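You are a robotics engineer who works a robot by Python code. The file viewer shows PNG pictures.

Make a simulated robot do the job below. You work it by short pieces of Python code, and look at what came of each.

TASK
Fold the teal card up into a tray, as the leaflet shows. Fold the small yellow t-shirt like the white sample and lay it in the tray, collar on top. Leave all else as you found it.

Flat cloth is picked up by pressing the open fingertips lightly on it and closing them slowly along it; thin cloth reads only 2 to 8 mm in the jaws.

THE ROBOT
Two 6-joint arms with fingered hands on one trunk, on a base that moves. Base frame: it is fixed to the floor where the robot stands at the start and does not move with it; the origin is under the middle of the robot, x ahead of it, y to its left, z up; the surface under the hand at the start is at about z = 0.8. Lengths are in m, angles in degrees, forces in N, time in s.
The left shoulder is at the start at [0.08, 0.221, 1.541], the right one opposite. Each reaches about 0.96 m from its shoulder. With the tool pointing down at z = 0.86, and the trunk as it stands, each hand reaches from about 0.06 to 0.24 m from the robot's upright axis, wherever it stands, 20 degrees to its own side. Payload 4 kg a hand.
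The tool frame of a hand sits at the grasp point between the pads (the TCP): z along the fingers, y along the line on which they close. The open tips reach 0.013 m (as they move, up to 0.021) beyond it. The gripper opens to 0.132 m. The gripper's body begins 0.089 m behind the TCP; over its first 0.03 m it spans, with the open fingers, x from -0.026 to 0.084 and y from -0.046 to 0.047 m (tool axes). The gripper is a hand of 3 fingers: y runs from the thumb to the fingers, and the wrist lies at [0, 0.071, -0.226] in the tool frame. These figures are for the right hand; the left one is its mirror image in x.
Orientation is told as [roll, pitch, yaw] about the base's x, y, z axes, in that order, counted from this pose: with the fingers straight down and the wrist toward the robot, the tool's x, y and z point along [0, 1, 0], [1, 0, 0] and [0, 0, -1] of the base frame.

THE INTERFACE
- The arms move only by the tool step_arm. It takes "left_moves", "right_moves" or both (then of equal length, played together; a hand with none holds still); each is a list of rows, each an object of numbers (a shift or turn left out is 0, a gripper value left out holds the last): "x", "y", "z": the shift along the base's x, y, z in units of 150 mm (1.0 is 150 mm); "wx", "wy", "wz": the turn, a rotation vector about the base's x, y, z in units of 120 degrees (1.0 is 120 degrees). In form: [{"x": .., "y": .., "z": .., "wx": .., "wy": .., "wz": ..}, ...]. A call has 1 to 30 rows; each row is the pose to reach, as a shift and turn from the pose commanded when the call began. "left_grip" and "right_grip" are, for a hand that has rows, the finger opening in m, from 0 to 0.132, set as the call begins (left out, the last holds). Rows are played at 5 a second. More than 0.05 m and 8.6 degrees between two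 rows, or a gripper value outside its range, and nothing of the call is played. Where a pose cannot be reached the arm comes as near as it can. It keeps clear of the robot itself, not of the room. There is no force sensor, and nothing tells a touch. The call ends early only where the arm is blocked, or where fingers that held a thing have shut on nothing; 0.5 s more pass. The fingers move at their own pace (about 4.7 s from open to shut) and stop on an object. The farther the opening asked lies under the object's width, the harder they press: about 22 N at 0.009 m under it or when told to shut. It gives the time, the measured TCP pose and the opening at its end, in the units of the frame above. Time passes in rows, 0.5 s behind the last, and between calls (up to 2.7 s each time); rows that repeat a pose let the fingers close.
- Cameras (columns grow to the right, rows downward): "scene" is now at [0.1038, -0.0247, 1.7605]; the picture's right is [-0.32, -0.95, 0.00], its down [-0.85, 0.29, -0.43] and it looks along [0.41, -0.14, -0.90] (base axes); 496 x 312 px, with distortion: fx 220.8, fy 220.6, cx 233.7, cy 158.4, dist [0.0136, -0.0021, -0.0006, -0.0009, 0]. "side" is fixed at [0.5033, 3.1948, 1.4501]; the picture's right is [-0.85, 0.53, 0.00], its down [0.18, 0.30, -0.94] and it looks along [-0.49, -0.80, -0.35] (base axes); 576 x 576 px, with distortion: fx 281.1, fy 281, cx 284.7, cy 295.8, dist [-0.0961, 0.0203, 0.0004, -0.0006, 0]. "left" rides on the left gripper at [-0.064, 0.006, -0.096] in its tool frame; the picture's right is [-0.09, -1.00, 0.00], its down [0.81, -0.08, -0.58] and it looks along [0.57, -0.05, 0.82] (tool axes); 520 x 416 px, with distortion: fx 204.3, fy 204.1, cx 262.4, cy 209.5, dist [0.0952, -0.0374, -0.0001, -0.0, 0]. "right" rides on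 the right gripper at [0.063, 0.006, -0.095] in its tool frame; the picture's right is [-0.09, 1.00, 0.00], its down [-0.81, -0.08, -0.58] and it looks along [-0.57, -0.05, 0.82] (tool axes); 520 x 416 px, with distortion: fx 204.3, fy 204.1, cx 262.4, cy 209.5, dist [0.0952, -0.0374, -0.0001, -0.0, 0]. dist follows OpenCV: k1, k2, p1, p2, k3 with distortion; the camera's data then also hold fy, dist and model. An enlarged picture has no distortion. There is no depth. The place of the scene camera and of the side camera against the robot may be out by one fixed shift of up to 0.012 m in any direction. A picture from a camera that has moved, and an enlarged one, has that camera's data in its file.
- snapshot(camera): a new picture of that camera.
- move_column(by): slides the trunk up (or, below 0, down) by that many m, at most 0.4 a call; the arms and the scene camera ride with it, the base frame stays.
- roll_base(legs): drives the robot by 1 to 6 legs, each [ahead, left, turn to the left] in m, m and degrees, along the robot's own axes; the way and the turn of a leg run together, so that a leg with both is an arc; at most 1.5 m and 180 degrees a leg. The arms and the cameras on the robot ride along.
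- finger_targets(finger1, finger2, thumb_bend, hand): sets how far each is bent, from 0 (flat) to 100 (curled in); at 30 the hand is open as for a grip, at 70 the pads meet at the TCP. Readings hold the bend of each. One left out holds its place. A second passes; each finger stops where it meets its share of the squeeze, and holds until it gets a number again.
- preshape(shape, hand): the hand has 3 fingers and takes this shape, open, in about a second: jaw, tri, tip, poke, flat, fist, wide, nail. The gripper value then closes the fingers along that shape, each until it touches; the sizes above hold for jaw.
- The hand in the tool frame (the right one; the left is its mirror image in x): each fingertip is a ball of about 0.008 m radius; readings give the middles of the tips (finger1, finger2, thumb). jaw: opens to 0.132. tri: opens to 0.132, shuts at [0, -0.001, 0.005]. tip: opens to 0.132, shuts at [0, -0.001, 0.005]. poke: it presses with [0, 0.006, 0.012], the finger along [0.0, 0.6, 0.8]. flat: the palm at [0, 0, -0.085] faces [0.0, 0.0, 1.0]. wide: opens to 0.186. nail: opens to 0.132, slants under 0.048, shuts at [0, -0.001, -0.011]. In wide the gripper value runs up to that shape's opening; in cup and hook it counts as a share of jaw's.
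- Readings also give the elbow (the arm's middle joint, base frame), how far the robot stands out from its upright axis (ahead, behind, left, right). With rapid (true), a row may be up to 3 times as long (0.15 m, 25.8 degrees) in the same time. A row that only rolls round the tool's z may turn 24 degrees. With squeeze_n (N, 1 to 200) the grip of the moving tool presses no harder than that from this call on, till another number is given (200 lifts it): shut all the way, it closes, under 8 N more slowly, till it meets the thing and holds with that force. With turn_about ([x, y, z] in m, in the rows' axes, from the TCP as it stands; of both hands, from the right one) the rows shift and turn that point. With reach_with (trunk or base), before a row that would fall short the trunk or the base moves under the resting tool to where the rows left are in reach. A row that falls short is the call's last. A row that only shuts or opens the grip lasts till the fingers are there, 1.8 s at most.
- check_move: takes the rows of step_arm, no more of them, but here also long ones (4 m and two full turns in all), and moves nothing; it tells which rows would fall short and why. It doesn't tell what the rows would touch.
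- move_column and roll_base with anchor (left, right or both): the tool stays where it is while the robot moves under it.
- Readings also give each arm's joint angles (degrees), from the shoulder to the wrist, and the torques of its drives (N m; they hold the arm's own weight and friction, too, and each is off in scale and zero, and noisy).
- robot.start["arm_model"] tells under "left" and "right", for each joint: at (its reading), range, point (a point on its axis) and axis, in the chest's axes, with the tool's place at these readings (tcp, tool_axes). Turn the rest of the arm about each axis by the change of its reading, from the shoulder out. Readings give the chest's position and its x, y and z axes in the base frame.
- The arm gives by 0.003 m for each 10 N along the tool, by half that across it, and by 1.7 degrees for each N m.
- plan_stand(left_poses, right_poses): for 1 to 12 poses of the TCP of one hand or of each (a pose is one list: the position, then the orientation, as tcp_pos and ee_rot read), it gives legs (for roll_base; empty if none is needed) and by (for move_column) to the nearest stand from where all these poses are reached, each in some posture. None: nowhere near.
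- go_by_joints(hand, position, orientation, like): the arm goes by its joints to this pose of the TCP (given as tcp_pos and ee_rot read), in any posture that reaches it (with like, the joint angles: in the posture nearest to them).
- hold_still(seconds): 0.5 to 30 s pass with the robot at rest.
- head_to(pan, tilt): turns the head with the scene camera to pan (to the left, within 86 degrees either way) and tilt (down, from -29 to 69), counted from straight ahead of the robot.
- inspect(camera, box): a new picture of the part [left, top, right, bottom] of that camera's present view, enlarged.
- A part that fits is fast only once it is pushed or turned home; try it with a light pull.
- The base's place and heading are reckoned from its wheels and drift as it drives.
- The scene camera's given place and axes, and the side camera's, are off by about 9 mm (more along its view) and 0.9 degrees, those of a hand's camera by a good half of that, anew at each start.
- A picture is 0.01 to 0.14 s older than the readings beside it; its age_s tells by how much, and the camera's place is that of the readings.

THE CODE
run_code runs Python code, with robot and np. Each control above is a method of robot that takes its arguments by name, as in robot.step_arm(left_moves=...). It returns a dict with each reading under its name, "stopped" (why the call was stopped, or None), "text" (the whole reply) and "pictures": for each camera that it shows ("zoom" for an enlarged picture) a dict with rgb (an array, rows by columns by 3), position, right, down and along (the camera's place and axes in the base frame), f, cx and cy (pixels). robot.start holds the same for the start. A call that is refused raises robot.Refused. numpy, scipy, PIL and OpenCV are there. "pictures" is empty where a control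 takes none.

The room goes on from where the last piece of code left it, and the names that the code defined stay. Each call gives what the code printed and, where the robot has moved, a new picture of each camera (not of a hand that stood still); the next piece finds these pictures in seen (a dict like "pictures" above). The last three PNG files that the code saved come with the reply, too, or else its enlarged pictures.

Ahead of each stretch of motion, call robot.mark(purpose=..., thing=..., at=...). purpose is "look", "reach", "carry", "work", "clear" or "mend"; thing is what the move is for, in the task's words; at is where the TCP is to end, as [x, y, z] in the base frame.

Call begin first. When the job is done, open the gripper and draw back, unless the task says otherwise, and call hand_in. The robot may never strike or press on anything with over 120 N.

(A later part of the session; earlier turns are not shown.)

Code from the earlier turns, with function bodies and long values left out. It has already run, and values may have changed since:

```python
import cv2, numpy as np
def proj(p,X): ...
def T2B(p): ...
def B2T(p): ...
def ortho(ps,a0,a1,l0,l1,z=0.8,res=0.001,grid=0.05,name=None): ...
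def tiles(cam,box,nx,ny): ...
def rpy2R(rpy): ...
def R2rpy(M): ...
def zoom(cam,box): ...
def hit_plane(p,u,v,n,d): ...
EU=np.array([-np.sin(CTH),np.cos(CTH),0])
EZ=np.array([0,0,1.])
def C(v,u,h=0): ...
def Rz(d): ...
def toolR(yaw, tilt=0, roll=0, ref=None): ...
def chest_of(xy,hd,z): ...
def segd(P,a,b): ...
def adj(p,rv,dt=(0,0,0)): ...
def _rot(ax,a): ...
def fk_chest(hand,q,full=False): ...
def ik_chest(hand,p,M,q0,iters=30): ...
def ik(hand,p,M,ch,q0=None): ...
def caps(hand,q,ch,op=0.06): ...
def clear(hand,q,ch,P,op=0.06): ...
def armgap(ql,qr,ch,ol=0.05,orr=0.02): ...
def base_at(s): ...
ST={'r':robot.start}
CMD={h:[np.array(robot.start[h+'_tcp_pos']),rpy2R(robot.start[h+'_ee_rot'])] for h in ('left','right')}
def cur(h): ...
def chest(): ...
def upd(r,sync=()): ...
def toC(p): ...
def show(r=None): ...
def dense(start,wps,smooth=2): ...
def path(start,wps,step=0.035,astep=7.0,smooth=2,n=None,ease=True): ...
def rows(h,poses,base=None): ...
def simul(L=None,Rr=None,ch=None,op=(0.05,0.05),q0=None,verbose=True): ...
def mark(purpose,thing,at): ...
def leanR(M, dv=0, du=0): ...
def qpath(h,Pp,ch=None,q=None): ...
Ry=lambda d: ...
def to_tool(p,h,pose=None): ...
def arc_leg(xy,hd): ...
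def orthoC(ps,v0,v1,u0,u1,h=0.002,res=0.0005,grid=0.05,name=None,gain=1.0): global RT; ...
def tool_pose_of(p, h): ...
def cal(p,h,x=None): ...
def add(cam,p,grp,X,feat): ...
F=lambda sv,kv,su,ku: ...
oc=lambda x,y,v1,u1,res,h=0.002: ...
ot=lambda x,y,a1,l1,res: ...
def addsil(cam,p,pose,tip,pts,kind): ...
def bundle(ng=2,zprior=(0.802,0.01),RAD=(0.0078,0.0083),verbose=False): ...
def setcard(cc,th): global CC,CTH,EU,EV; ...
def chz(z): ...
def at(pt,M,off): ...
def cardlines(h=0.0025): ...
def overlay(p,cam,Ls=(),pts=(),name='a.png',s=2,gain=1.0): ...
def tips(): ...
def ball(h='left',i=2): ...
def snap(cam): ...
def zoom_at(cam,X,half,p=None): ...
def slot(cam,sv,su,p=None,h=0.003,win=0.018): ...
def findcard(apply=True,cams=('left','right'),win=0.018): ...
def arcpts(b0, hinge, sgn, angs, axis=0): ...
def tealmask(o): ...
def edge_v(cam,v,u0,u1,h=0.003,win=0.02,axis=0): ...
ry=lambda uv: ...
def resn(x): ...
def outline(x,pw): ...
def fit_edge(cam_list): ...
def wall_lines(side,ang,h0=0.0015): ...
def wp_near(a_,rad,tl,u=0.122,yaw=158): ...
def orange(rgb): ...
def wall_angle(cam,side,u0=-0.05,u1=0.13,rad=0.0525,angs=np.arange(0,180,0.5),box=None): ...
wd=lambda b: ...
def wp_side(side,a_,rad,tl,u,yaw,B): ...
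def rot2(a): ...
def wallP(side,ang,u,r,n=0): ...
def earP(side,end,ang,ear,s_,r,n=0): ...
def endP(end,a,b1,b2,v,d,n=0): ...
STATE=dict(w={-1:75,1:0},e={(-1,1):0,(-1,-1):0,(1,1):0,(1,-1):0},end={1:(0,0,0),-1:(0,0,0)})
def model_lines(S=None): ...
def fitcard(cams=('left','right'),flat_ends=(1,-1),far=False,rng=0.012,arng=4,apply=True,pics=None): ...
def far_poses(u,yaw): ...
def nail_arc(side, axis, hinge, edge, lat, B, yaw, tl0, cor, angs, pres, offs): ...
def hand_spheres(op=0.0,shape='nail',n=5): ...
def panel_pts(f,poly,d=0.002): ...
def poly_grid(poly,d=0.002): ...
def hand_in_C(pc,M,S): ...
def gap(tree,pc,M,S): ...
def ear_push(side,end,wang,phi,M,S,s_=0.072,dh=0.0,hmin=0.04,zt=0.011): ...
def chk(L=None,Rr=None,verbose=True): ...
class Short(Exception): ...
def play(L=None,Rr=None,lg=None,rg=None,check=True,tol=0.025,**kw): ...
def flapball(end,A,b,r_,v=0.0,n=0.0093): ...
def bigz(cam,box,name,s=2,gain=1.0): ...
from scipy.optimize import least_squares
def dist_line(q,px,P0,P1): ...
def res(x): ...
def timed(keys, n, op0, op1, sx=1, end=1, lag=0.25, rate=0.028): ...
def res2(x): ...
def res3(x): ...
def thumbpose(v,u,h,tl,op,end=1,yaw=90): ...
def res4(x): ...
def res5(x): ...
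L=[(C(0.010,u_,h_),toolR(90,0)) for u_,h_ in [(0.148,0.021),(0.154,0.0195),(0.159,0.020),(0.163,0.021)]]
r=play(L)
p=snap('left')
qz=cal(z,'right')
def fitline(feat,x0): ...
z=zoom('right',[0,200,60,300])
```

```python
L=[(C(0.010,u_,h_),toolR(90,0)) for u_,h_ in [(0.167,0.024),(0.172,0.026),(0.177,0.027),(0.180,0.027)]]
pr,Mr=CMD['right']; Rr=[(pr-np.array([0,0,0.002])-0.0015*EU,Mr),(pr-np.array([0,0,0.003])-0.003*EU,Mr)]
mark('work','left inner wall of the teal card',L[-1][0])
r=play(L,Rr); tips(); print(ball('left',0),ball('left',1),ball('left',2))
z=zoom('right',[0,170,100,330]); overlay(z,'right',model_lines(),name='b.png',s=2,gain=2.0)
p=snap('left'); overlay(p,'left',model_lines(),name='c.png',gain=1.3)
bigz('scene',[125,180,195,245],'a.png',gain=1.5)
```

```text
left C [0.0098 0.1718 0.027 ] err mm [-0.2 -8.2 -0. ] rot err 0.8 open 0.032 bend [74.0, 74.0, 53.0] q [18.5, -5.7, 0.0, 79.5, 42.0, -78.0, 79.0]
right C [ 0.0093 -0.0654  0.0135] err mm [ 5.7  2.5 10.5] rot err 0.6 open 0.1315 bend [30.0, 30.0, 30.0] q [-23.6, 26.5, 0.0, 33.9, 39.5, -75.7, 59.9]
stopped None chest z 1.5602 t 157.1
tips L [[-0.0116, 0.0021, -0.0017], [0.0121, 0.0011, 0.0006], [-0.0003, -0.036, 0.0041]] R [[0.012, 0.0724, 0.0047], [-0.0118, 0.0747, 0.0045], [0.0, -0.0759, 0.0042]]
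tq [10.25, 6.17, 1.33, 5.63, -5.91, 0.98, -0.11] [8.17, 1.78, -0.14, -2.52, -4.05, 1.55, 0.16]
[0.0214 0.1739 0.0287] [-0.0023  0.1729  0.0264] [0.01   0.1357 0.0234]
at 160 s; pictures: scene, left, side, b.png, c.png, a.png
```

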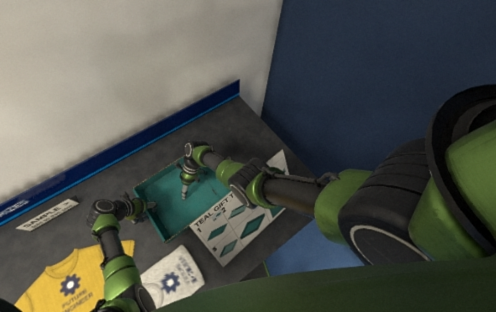

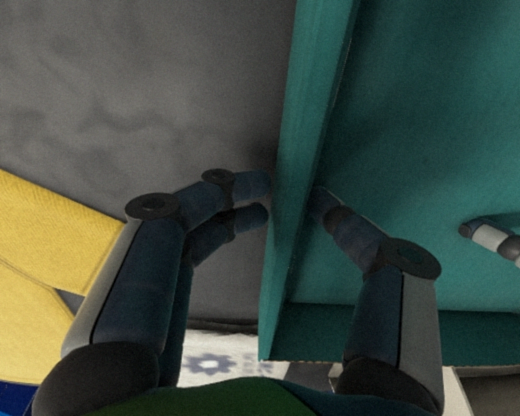

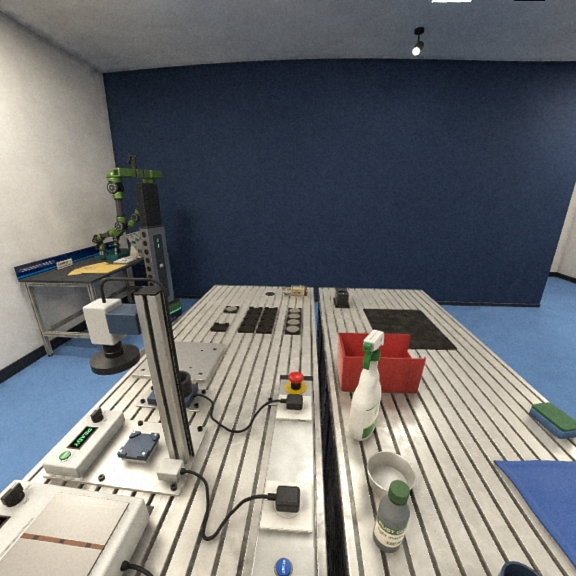

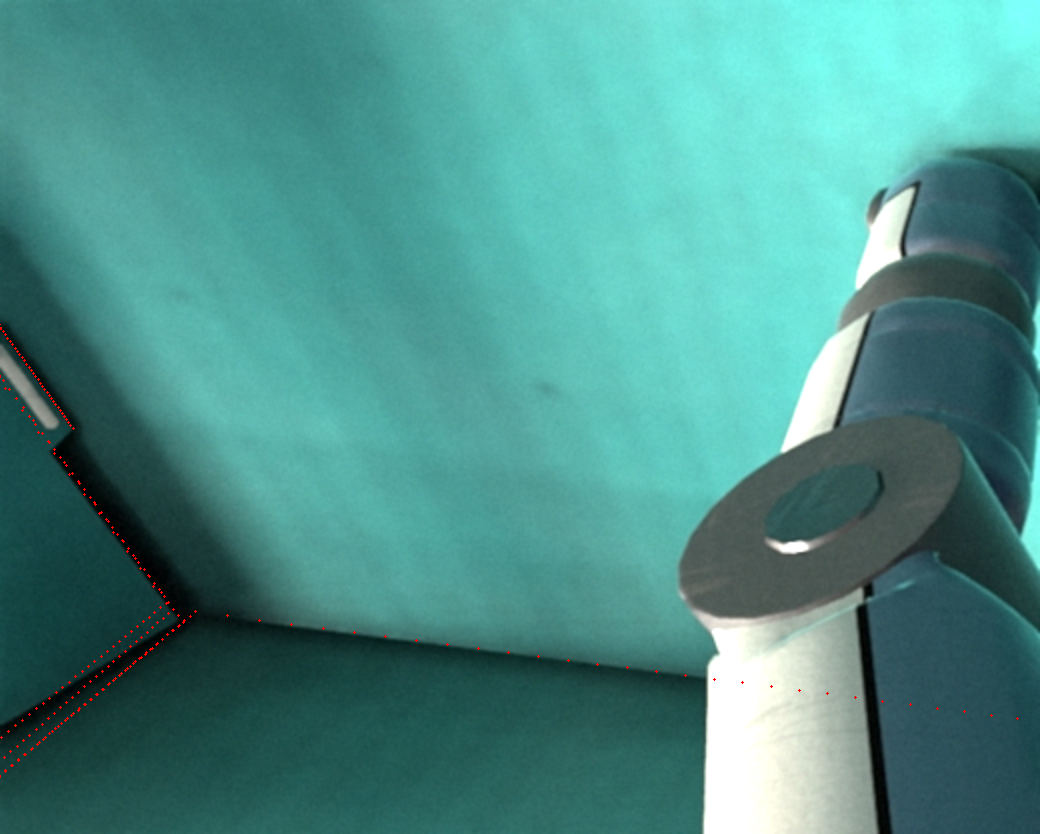

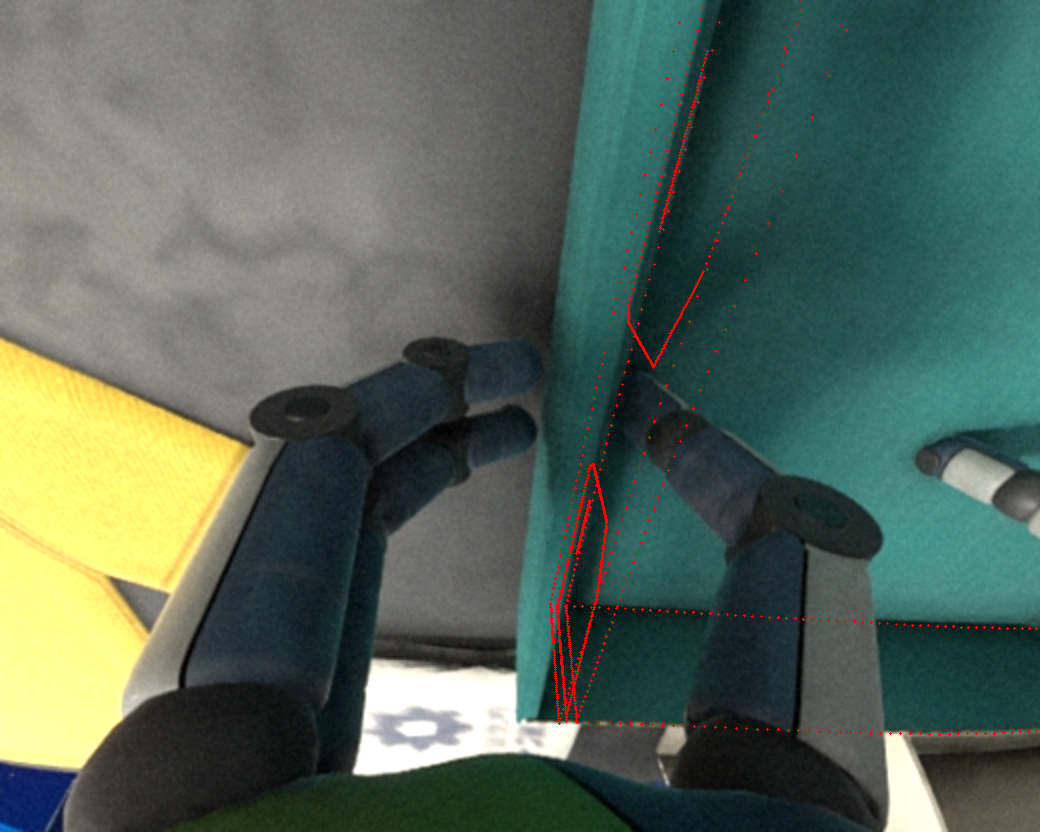

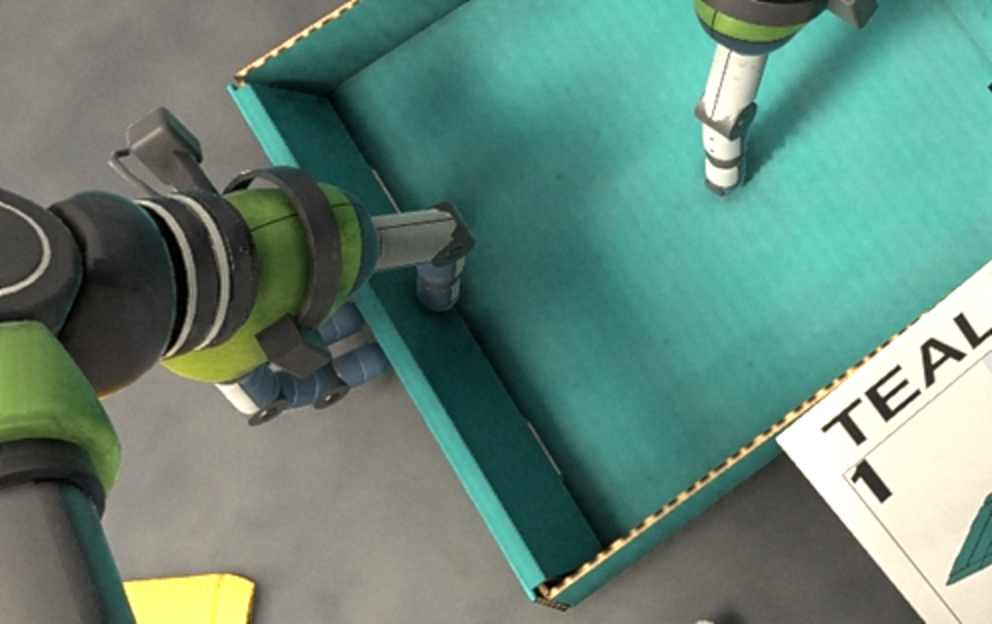

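```python
fitcard(cams=('right',),flat_ends=(-1,),rng=0.02,arng=3)
STATE['end'][1]=(85,83,83)
z=zoom('left',[230,290,320,380]); overlay(z,'left',model_lines(),name='a.png',s=2,gain=1.5)
z2=zoom('right',[0,220,60,330]); overlay(z2,'right',model_lines(),name='b.png',s=2,gain=2.5)
bigz('scene',[156,226,176,246],'c.png',gain=1.8)
```

```text
fitcard [ 0.5 17.5] 0.47 score 61.4
at 166 s; pictures: a.png, b.png, c.png
```

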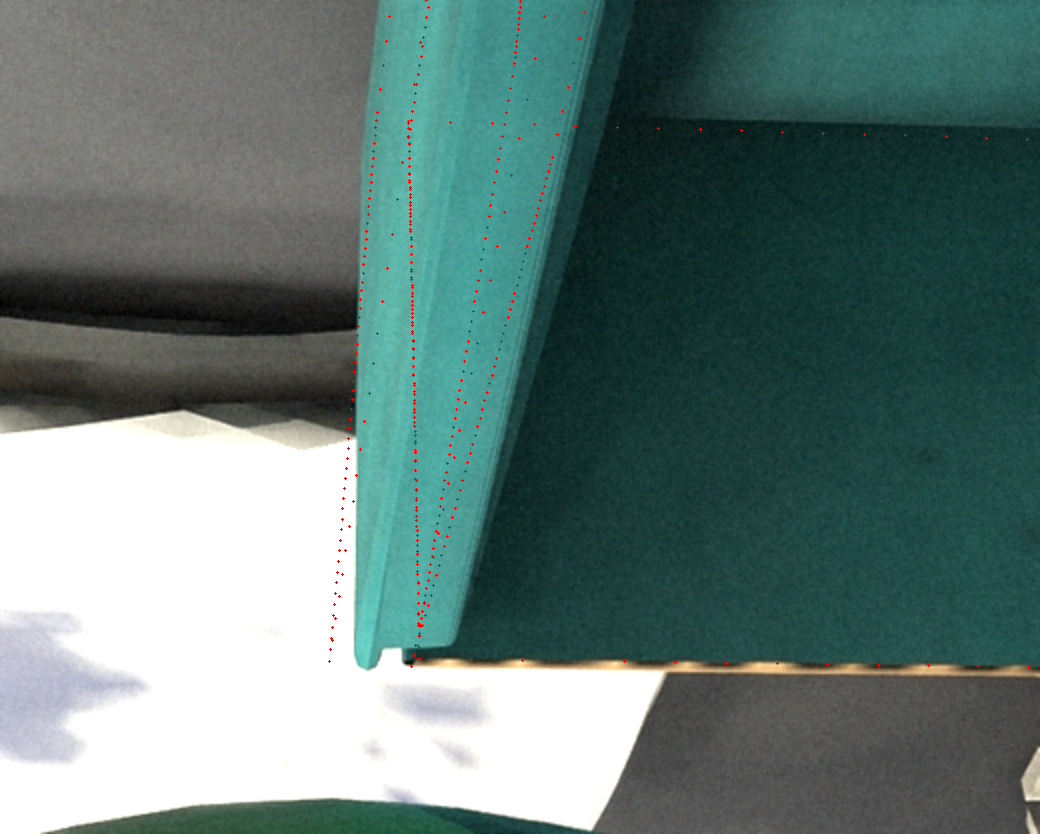

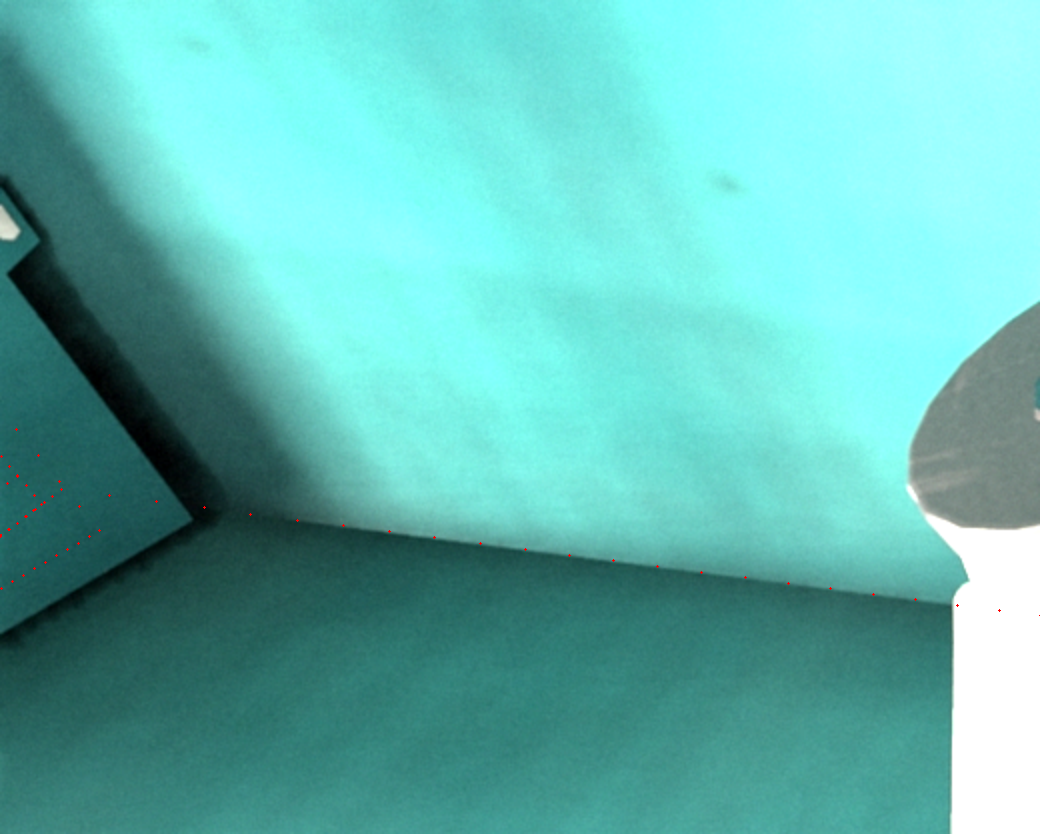

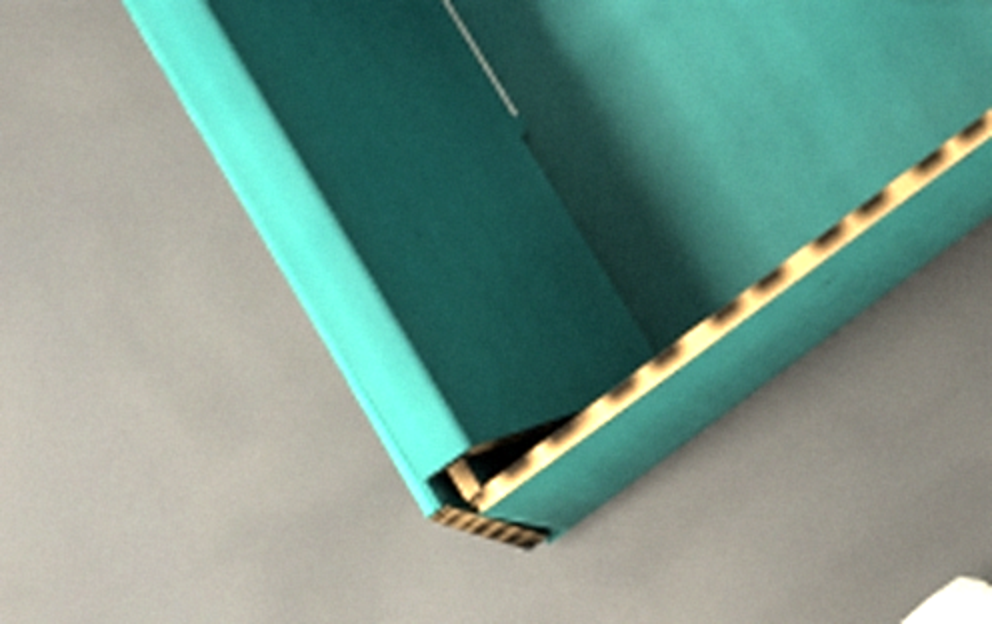

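```python
show()
def tp(v,u,h,tl,y,end=1): return at(C(v,end*u,h),toolR(end*90,tl),np.array([0,y,0.004]))
L=[tp(0.0095,*k) for k in [(0.121,0.021,-4,-0.035),(0.117,0.017,-8,-0.033),(0.114,0.013,-13,-0.031),(0.113,0.010,-17,-0.030),(0.113,0.009,-19,-0.030)]]
print(np.array([toC(p_) for p_,_ in L]).round(4))
simul(L,None,op=(0.03,0.132))
mark('work','left inner wall of the teal card',L[-1][0])
r=play(L); tips(); print(ball('left',0),ball('left',1),ball('left',2))
z=zoom('right',[0,170,100,330]); overlay(z,'right',model_lines(),name='b.png',s=2,gain=2.0)
p=snap('left'); overlay(p,'left',model_lines(),name='c.png',gain=1.3)
bigz('scene',[125,180,195,245],'a.png',gain=1.5)
```

```text
left C [0.0106 0.1542 0.027 ] err mm [-0.3 -8.2 -0. ] rot err 0.8 open 0.032 bend [74.0, 74.0, 53.0] q [18.5, -5.7, 0.0, 79.5, 42.0, -78.0, 79.0]
right C [ 0.0082 -0.083   0.0135] err mm [ 5.8  2.4 10.5] rot err 0.6 open 0.1315 bend [30.0, 30.0, 30.0] q [-23.6, 26.5, 0.0, 33.9, 39.5, -75.7, 59.9]
stopped None chest z 1.5602 t 157.1
[[0.0095 0.1556 0.0274]
 [0.0095 0.1491 0.0256]
 [0.0095 0.1433 0.0239]
 [0.0095 0.1405 0.0226]
 [0.0095 0.1401 0.0225]]
n 5 bad [] {'l-leaf': (0.126, 'fore', 4), 'l-board': (0.231, 'cam', 2), 'arms': (0.071, 't/t2', 4)} maxjump {'left': 6} end q {'left': array([  2.,  -4.,  79.,  21., -70., 101.]), 'right': array([-24.,  26.,  34.,  40., -76.,  60.])}
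left C [0.0102 0.1403 0.0276] err mm [0.7 0.2 5.1] rot err 0.8 open 0.0288 bend [69.0, 69.0, 58.0] q [1.9, -4.5, 0.0, 80.5, 21.8, -70.6, 100.4]
right C [ 0.0079 -0.0821  0.0136] err mm [ 5.5  3.3 10.6] rot err 0.7 open 0.1312 bend [29.0, 29.0, 31.0] q [-23.1, 26.7, 0.0, 33.3, 40.0, -75.8, 58.9]
stopped None chest z 1.5602 t 168.1
tips L [[-0.0114, 0.0117, 0.0025], [0.0118, 0.0119, 0.003], [0.0009, -0.0227, 0.0007]] R [[0.0129, 0.0751, 0.0055], [-0.0124, 0.0746, 0.0052], [0.0005, -0.0741, 0.004]]
tq [0.64, 1.82, 1.18, 2.86, 0.51, 0.36, -0.19] [5.08, 2.14, -0.22, -2.26, -3.2, 1.03, 0.33]
[0.0217 0.1522 0.029 ] [-0.0015  0.1526  0.0284] [0.0094 0.119  0.0198]
at 168 s; pictures: scene, left, side, b.png, c.png, a.png
```

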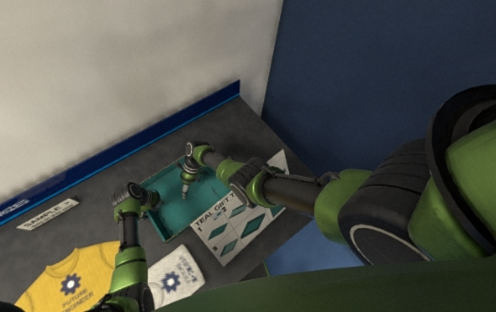

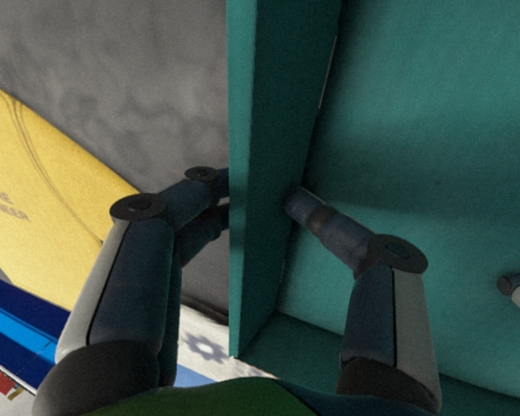

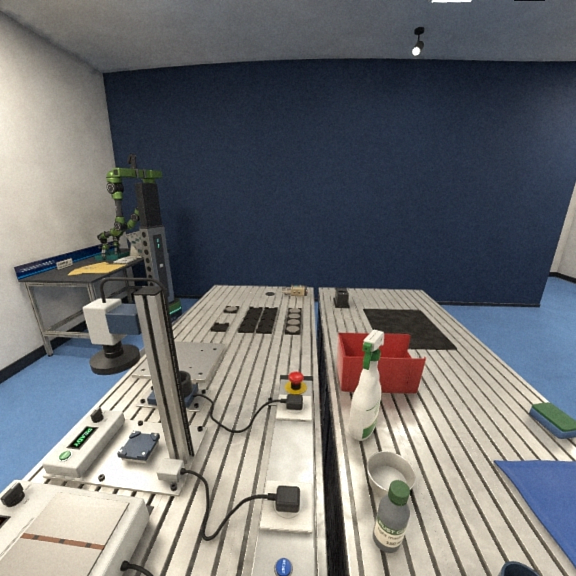

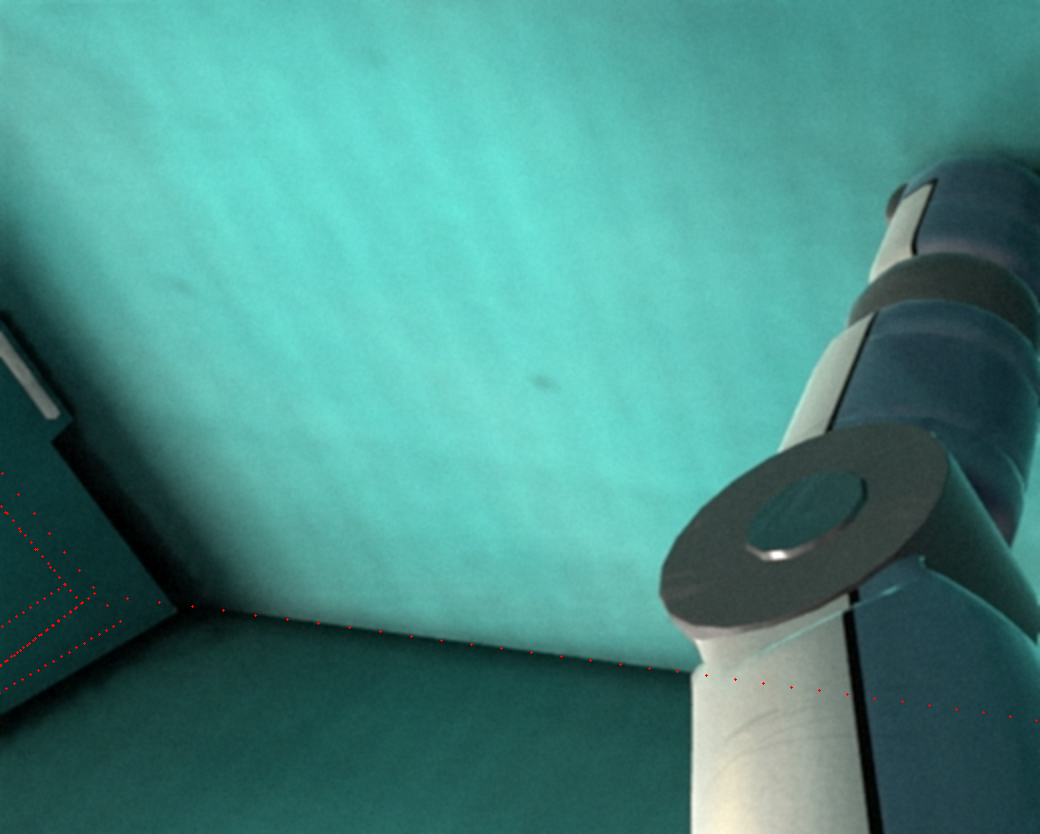

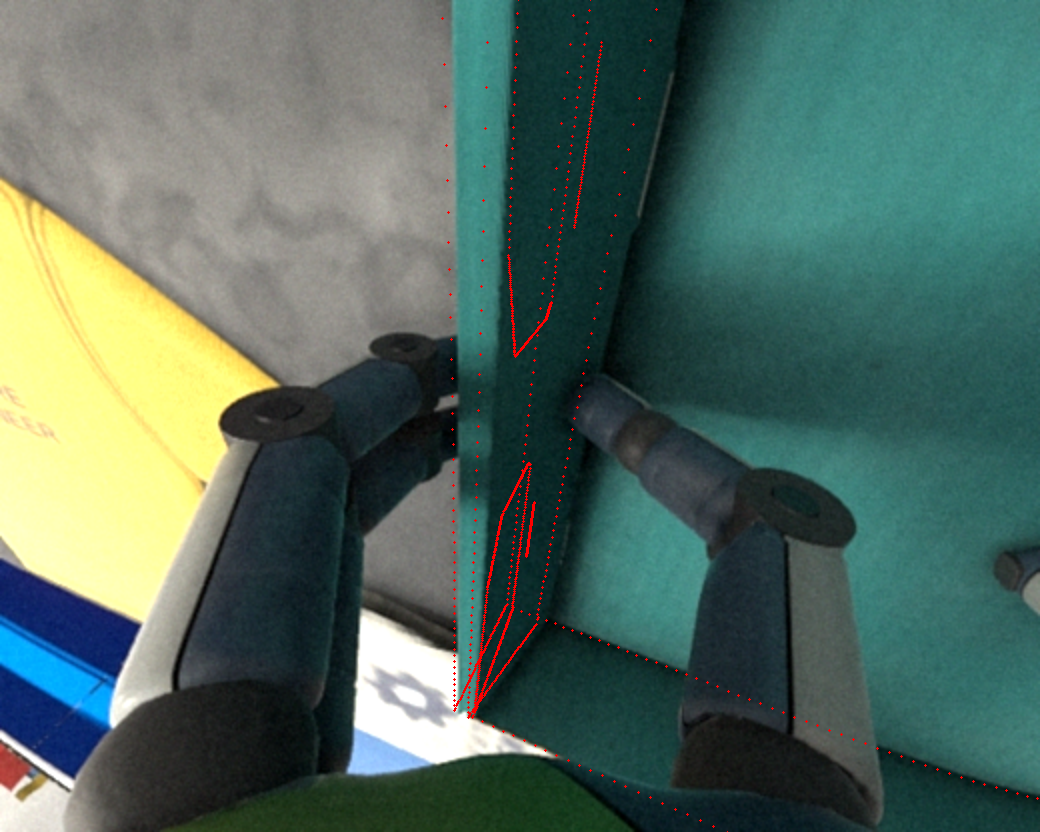

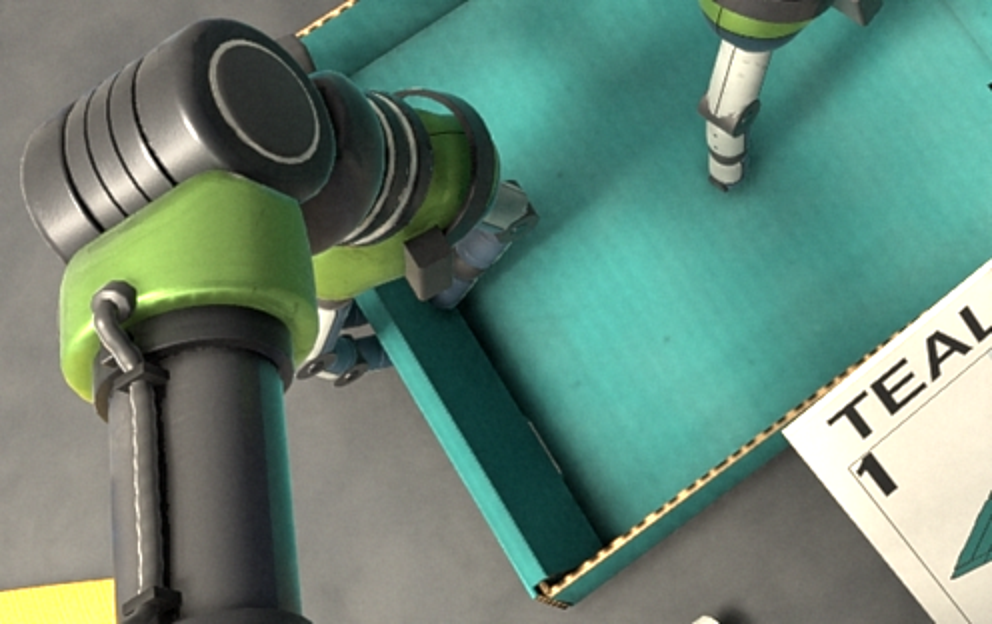

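```python
z=zoom('left',[215,150,345,254]); qz=cal(z,'left')
pL,ML=cur('left')
pts=[pL+ML@np.array(ST['r']['left_fingertips'][i]) for i in range(3)]
overlay(z,'left',model_lines(),pts=pts,name='a.png',s=2,gain=2.2)
```

```text
at 168 s; pictures: a.png
```

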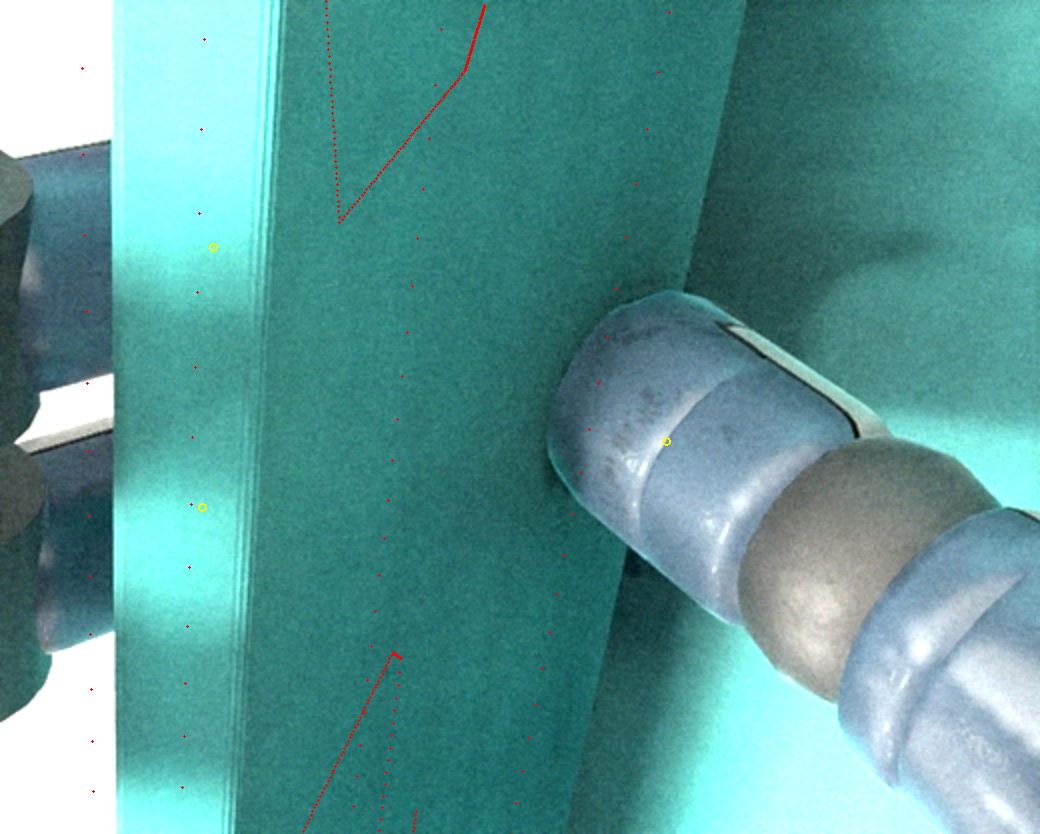

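```python
L=[tp(0.0095,*k) for k in [(0.114,0.014,-19,-0.029),(0.114,0.015,-19,-0.030),(0.113,0.015,-19,-0.031),(0.113,0.014,-19,-0.032),(0.1125,0.012,-19,-0.033),(0.112,0.009,-19,-0.033),(0.112,0.007,-19,-0.033)]]
mark('work','left inner wall of the teal card',L[-1][0])
r=play(L,lg=0.036); tips(); print(ball('left',0),ball('left',1),ball('left',2))
z=zoom('right',[0,170,100,330]); overlay(z,'right',model_lines(),name='b.png',s=2,gain=2.0)
z=zoom('left',[215,150,345,254]); pL,ML=cur('left')
overlay(z,'left',model_lines(),pts=[pL+ML@np.array(ST['r']['left_fingertips'][i]) for i in range(3)],name='a.png',s=2,gain=2.2)
```

```text
left C [0.01   0.1406 0.0245] err mm [ 0.5 -1.3  3. ] rot err 0.5 open 0.0342 bend [67.0, 67.0, 55.0] q [1.9, -4.4, 0.0, 79.8, 21.7, -70.3, 100.3]
right C [ 0.0084 -0.0833  0.0137] err mm [ 6.   2.1 10.7] rot err 0.8 open 0.1315 bend [30.0, 30.0, 28.0] q [-23.2, 26.5, 0.0, 33.8, 39.8, -75.8, 59.2]
stopped None chest z 1.5603 t 169.9
tips L [[-0.0129, 0.0154, 0.0032], [0.0113, 0.0142, 0.0034], [0.0001, -0.0272, -0.0004]] R [[0.0118, 0.0742, 0.0056], [-0.0121, 0.0736, 0.0056], [0.0, -0.0748, 0.0042]]
tq [2.38, 3.55, 1.09, 3.02, -0.68, -0.06, -0.08] [5.17, 1.52, -0.22, -2.51, -2.95, 1.05, 0.21]
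[0.0229 0.1562 0.0264] [-0.0013  0.1552  0.0258] [0.0099 0.1147 0.0162]
at 170 s; pictures: scene, left, side, b.png, a.png
```

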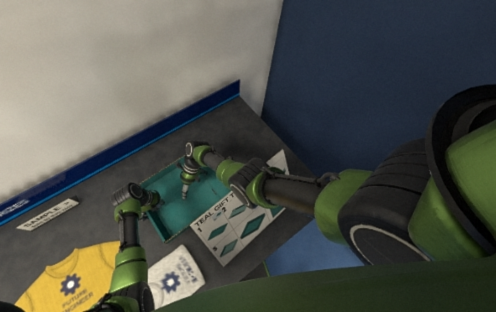

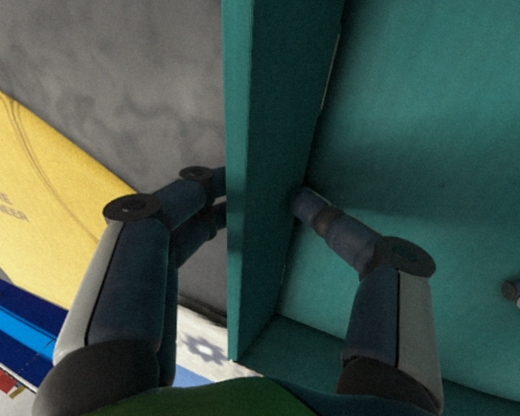

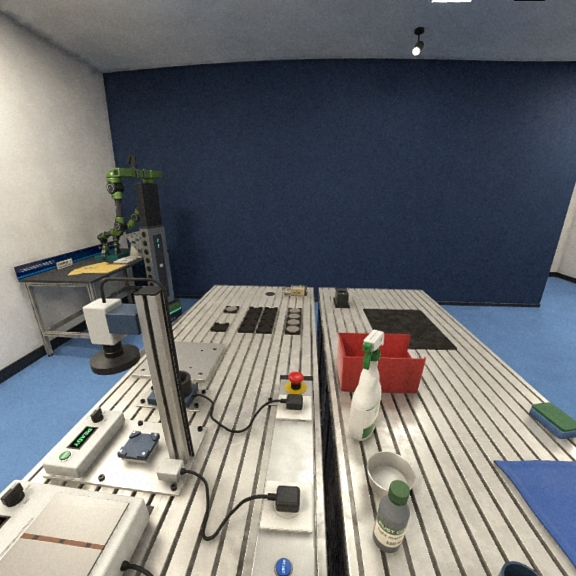

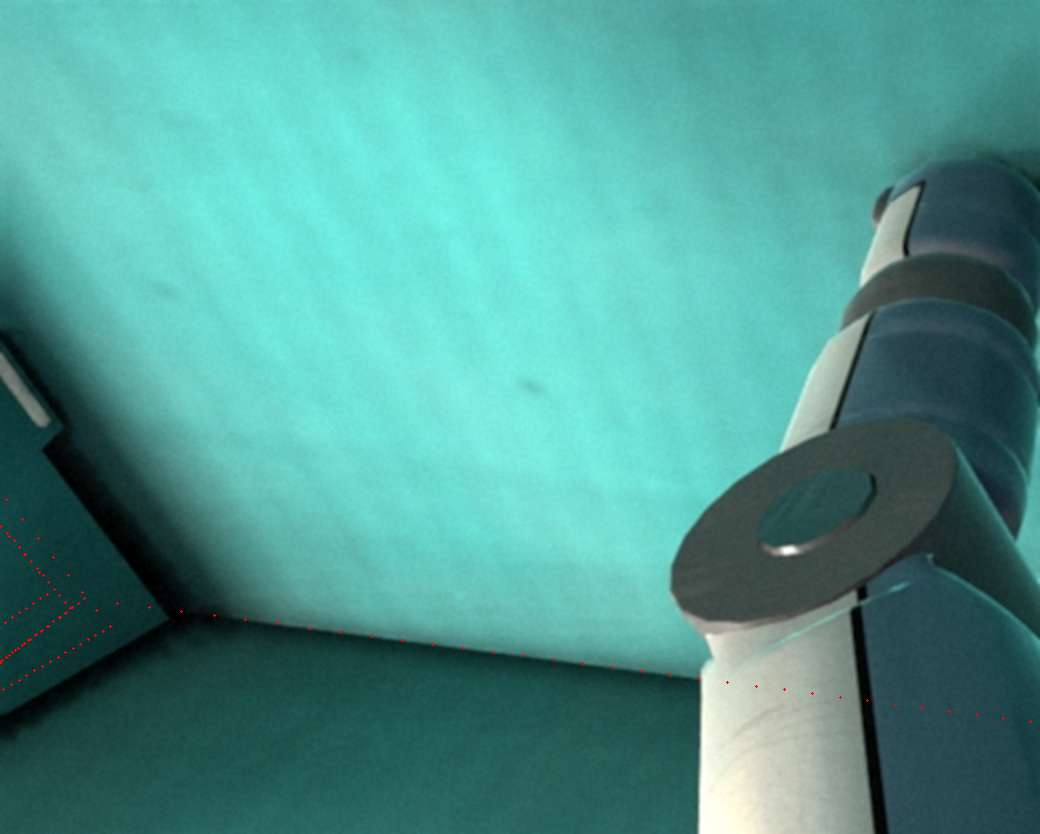

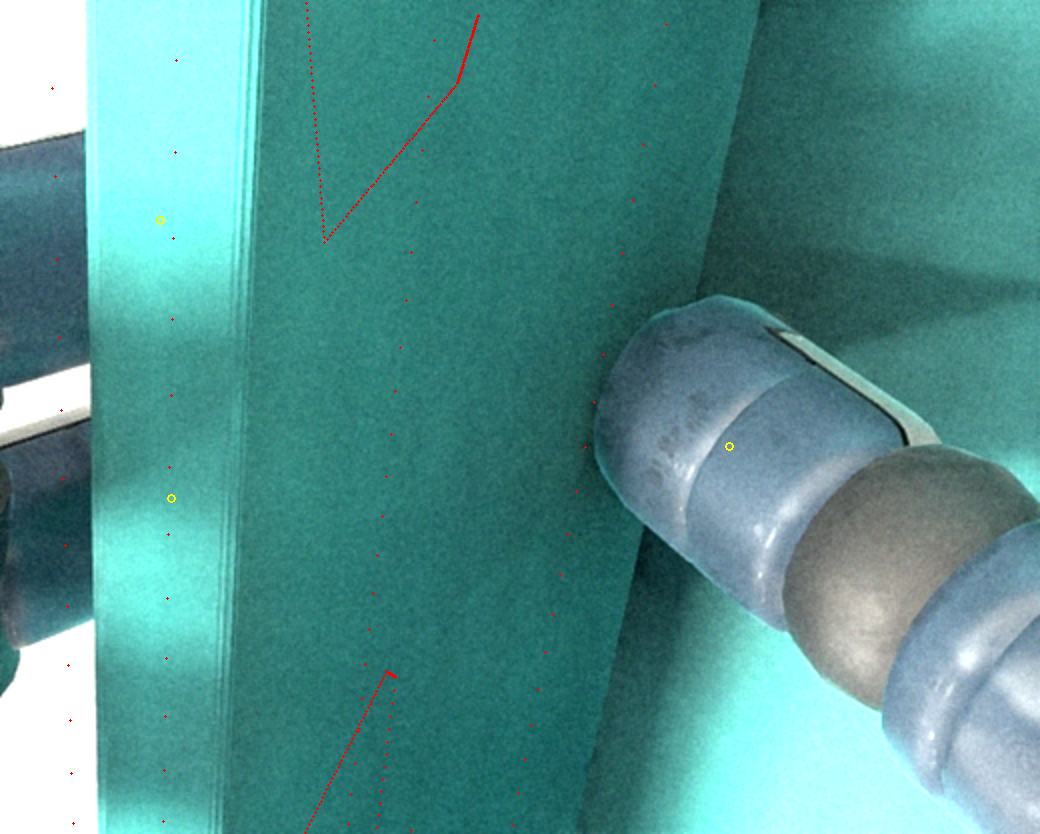

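```python
p0,M0=CMD['left']
L=[(p0+du*EU+dh*EZ,M0) for du,dh in [(0,0.002),(0,0.004),(0.001,0.005),(0.002,0.006),(0.004,0.007),(0.007,0.008),(0.010,0.009),(0.013,0.010),(0.015,0.010)]]
mark('work','left inner wall of the teal card',L[-1][0])
r=play(L,lg=0.0); tips(); print(ball('left',0),ball('left',1),ball('left',2))
z=zoom('right',[0,170,100,330]); overlay(z,'right',model_lines(),name='b.png',s=2,gain=2.0)
z=zoom('left',[215,150,345,254]); pL,ML=cur('left')
overlay(z,'left',model_lines(),pts=[pL+ML@np.array(ST['r']['left_fingertips'][i]) for i in range(3)],name='a.png',s=2,gain=2.2)
```

```text
left C [0.0099 0.152  0.0298] err mm [ 0.4 -4.9 -1.7] rot err 0.5 open 0.0211 bend [74.0, 74.0, 56.0] q [4.1, -5.3, 0.0, 81.8, 21.9, -72.1, 98.5]
right C [ 0.0088 -0.084   0.0139] err mm [ 6.4  1.4 10.9] rot err 0.4 open 0.1315 bend [30.0, 30.0, 29.0] q [-23.3, 26.6, 0.0, 33.8, 39.6, -76.1, 59.7]
stopped None chest z 1.5602 t 172.1
tips L [[-0.0115, 0.0001, 0.0023], [0.0122, 0.0, 0.0032], [-0.0001, -0.0304, 0.0028]] R [[0.012, 0.073, 0.0047], [-0.0124, 0.0726, 0.005], [-0.0004, -0.0759, 0.004]]
tq [6.6, 5.76, 0.69, 7.58, -3.34, -0.67, -0.11] [5.89, 2.18, -0.16, -3.01, -3.18, 1.36, 0.0]
[0.0214 0.1528 0.0277] [-0.0023  0.1531  0.0268] [0.0099 0.1241 0.0175]
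at 173 s; pictures: scene, left, side, b.png, a.png
```

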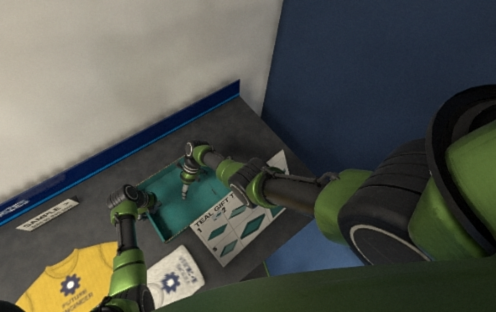

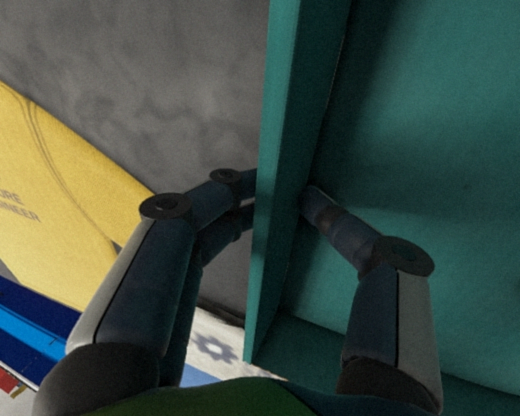

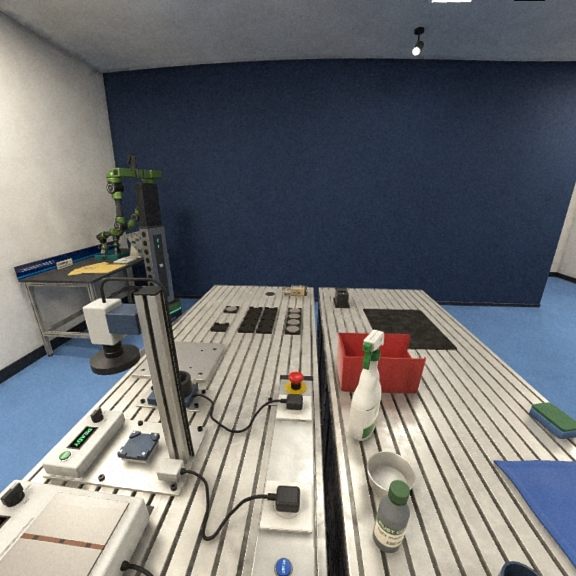

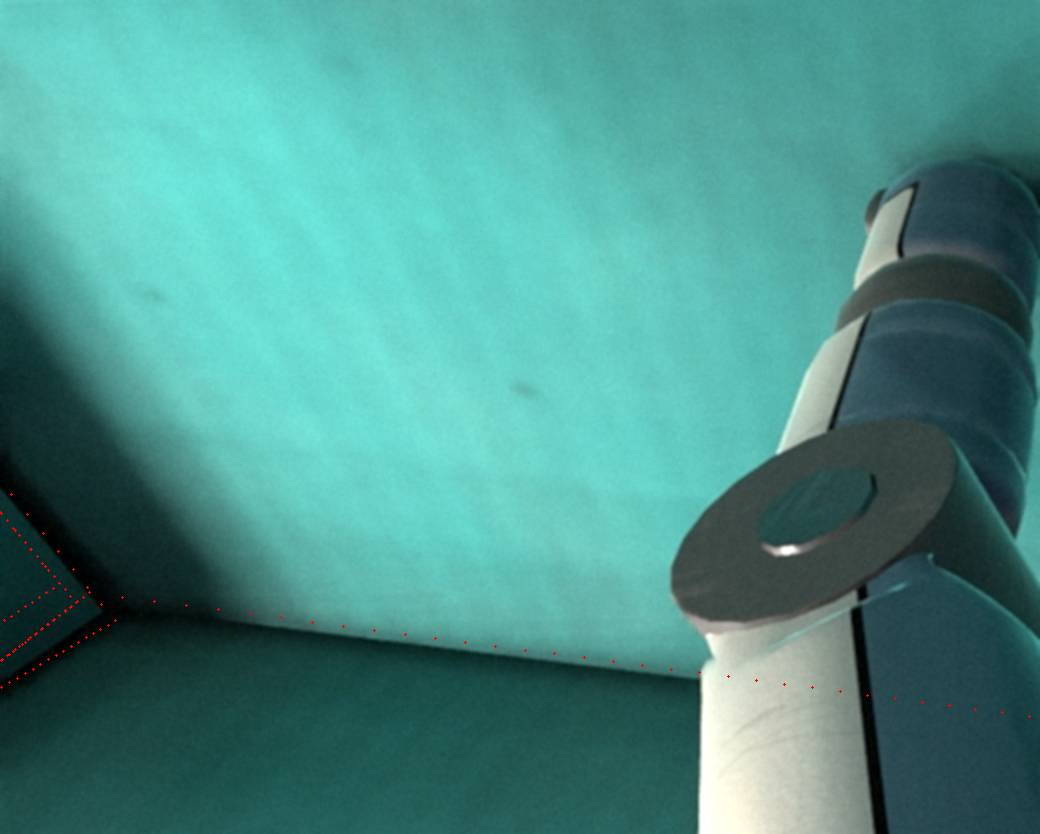

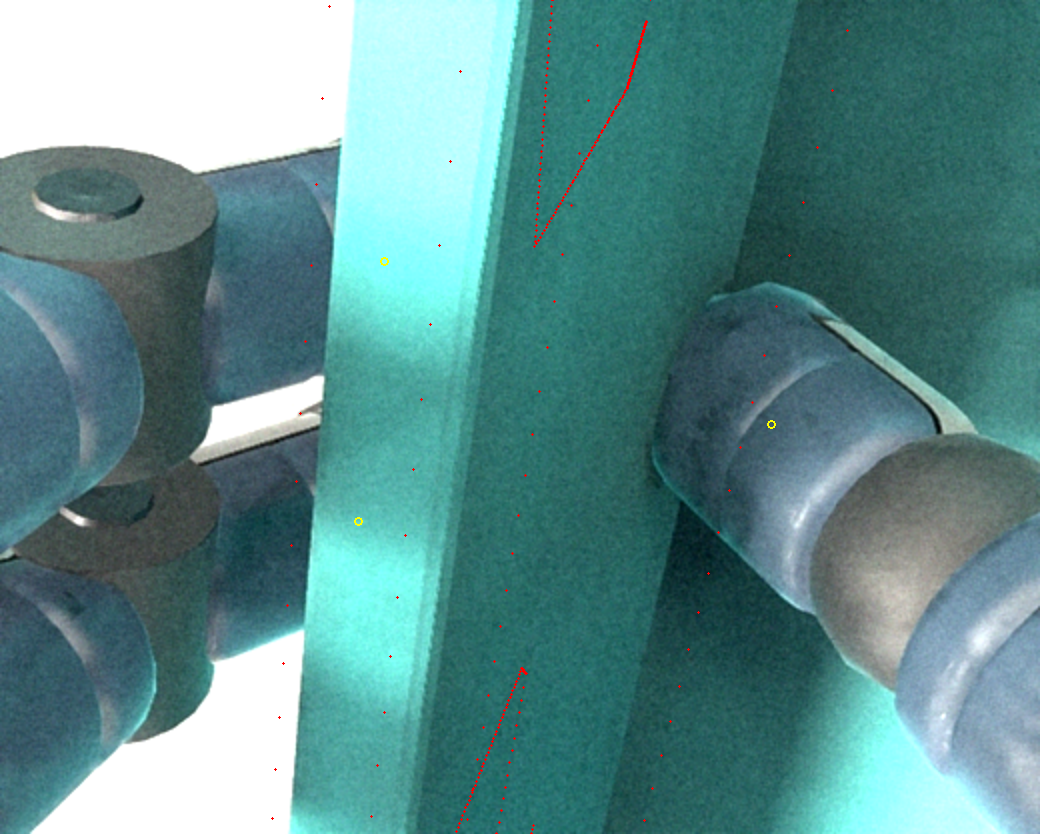

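```python
p0,M0=CMD['left']
L=[(p0+du*EU+dh*EZ,M0) for du,dh in [(0.002,0.0005),(0.004,0.001),(0.006,0.001),(0.007,0.001)]]
mark('work','left inner wall of the teal card',L[-1][0])
r=play(L); tips(); print(ball('left',0),ball('left',1),ball('left',2))
z=zoom('right',[0,170,100,330]); overlay(z,'right',model_lines(),name='b.png',s=2,gain=2.0)
p=snap('left'); overlay(p,'left',model_lines(),name='c.png',gain=1.8)
bigz('scene',[125,180,195,245],'a.png',gain=1.5)
```

```text
left C [0.01   0.1589 0.0307] err mm [ 0.5 -5.  -1.8] rot err 0.5 open 0.0195 bend [77.0, 77.0, 56.0] q [5.2, -5.5, 0.0, 82.1, 21.9, -72.6, 97.6]
right C [ 0.0085 -0.0835  0.0143] err mm [ 6.1  1.9 11.3] rot err 0.4 open 0.1318 bend [30.0, 30.0, 30.0] q [-23.2, 26.6, 0.0, 33.8, 39.8, -76.1, 59.5]
stopped None chest z 1.5602 t 173.8
tips L [[-0.0117, -0.0064, -0.0012], [0.0129, -0.0062, 0.0001], [-0.0001, -0.0303, 0.0024]] R [[0.0116, 0.0743, 0.0064], [-0.0122, 0.0739, 0.0061], [-0.0001, -0.0754, 0.004]]
tq [6.75, 5.56, 0.96, 8.0, -3.81, -0.62, -0.13] [5.78, 1.31, -0.36, -2.76, -3.57, 1.69, 0.01]
[0.0216 0.1524 0.0298] [-0.003   0.1531  0.0286] [0.01   0.1309 0.0188]
at 174 s; pictures: scene, left, side, b.png, c.png, a.png
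```

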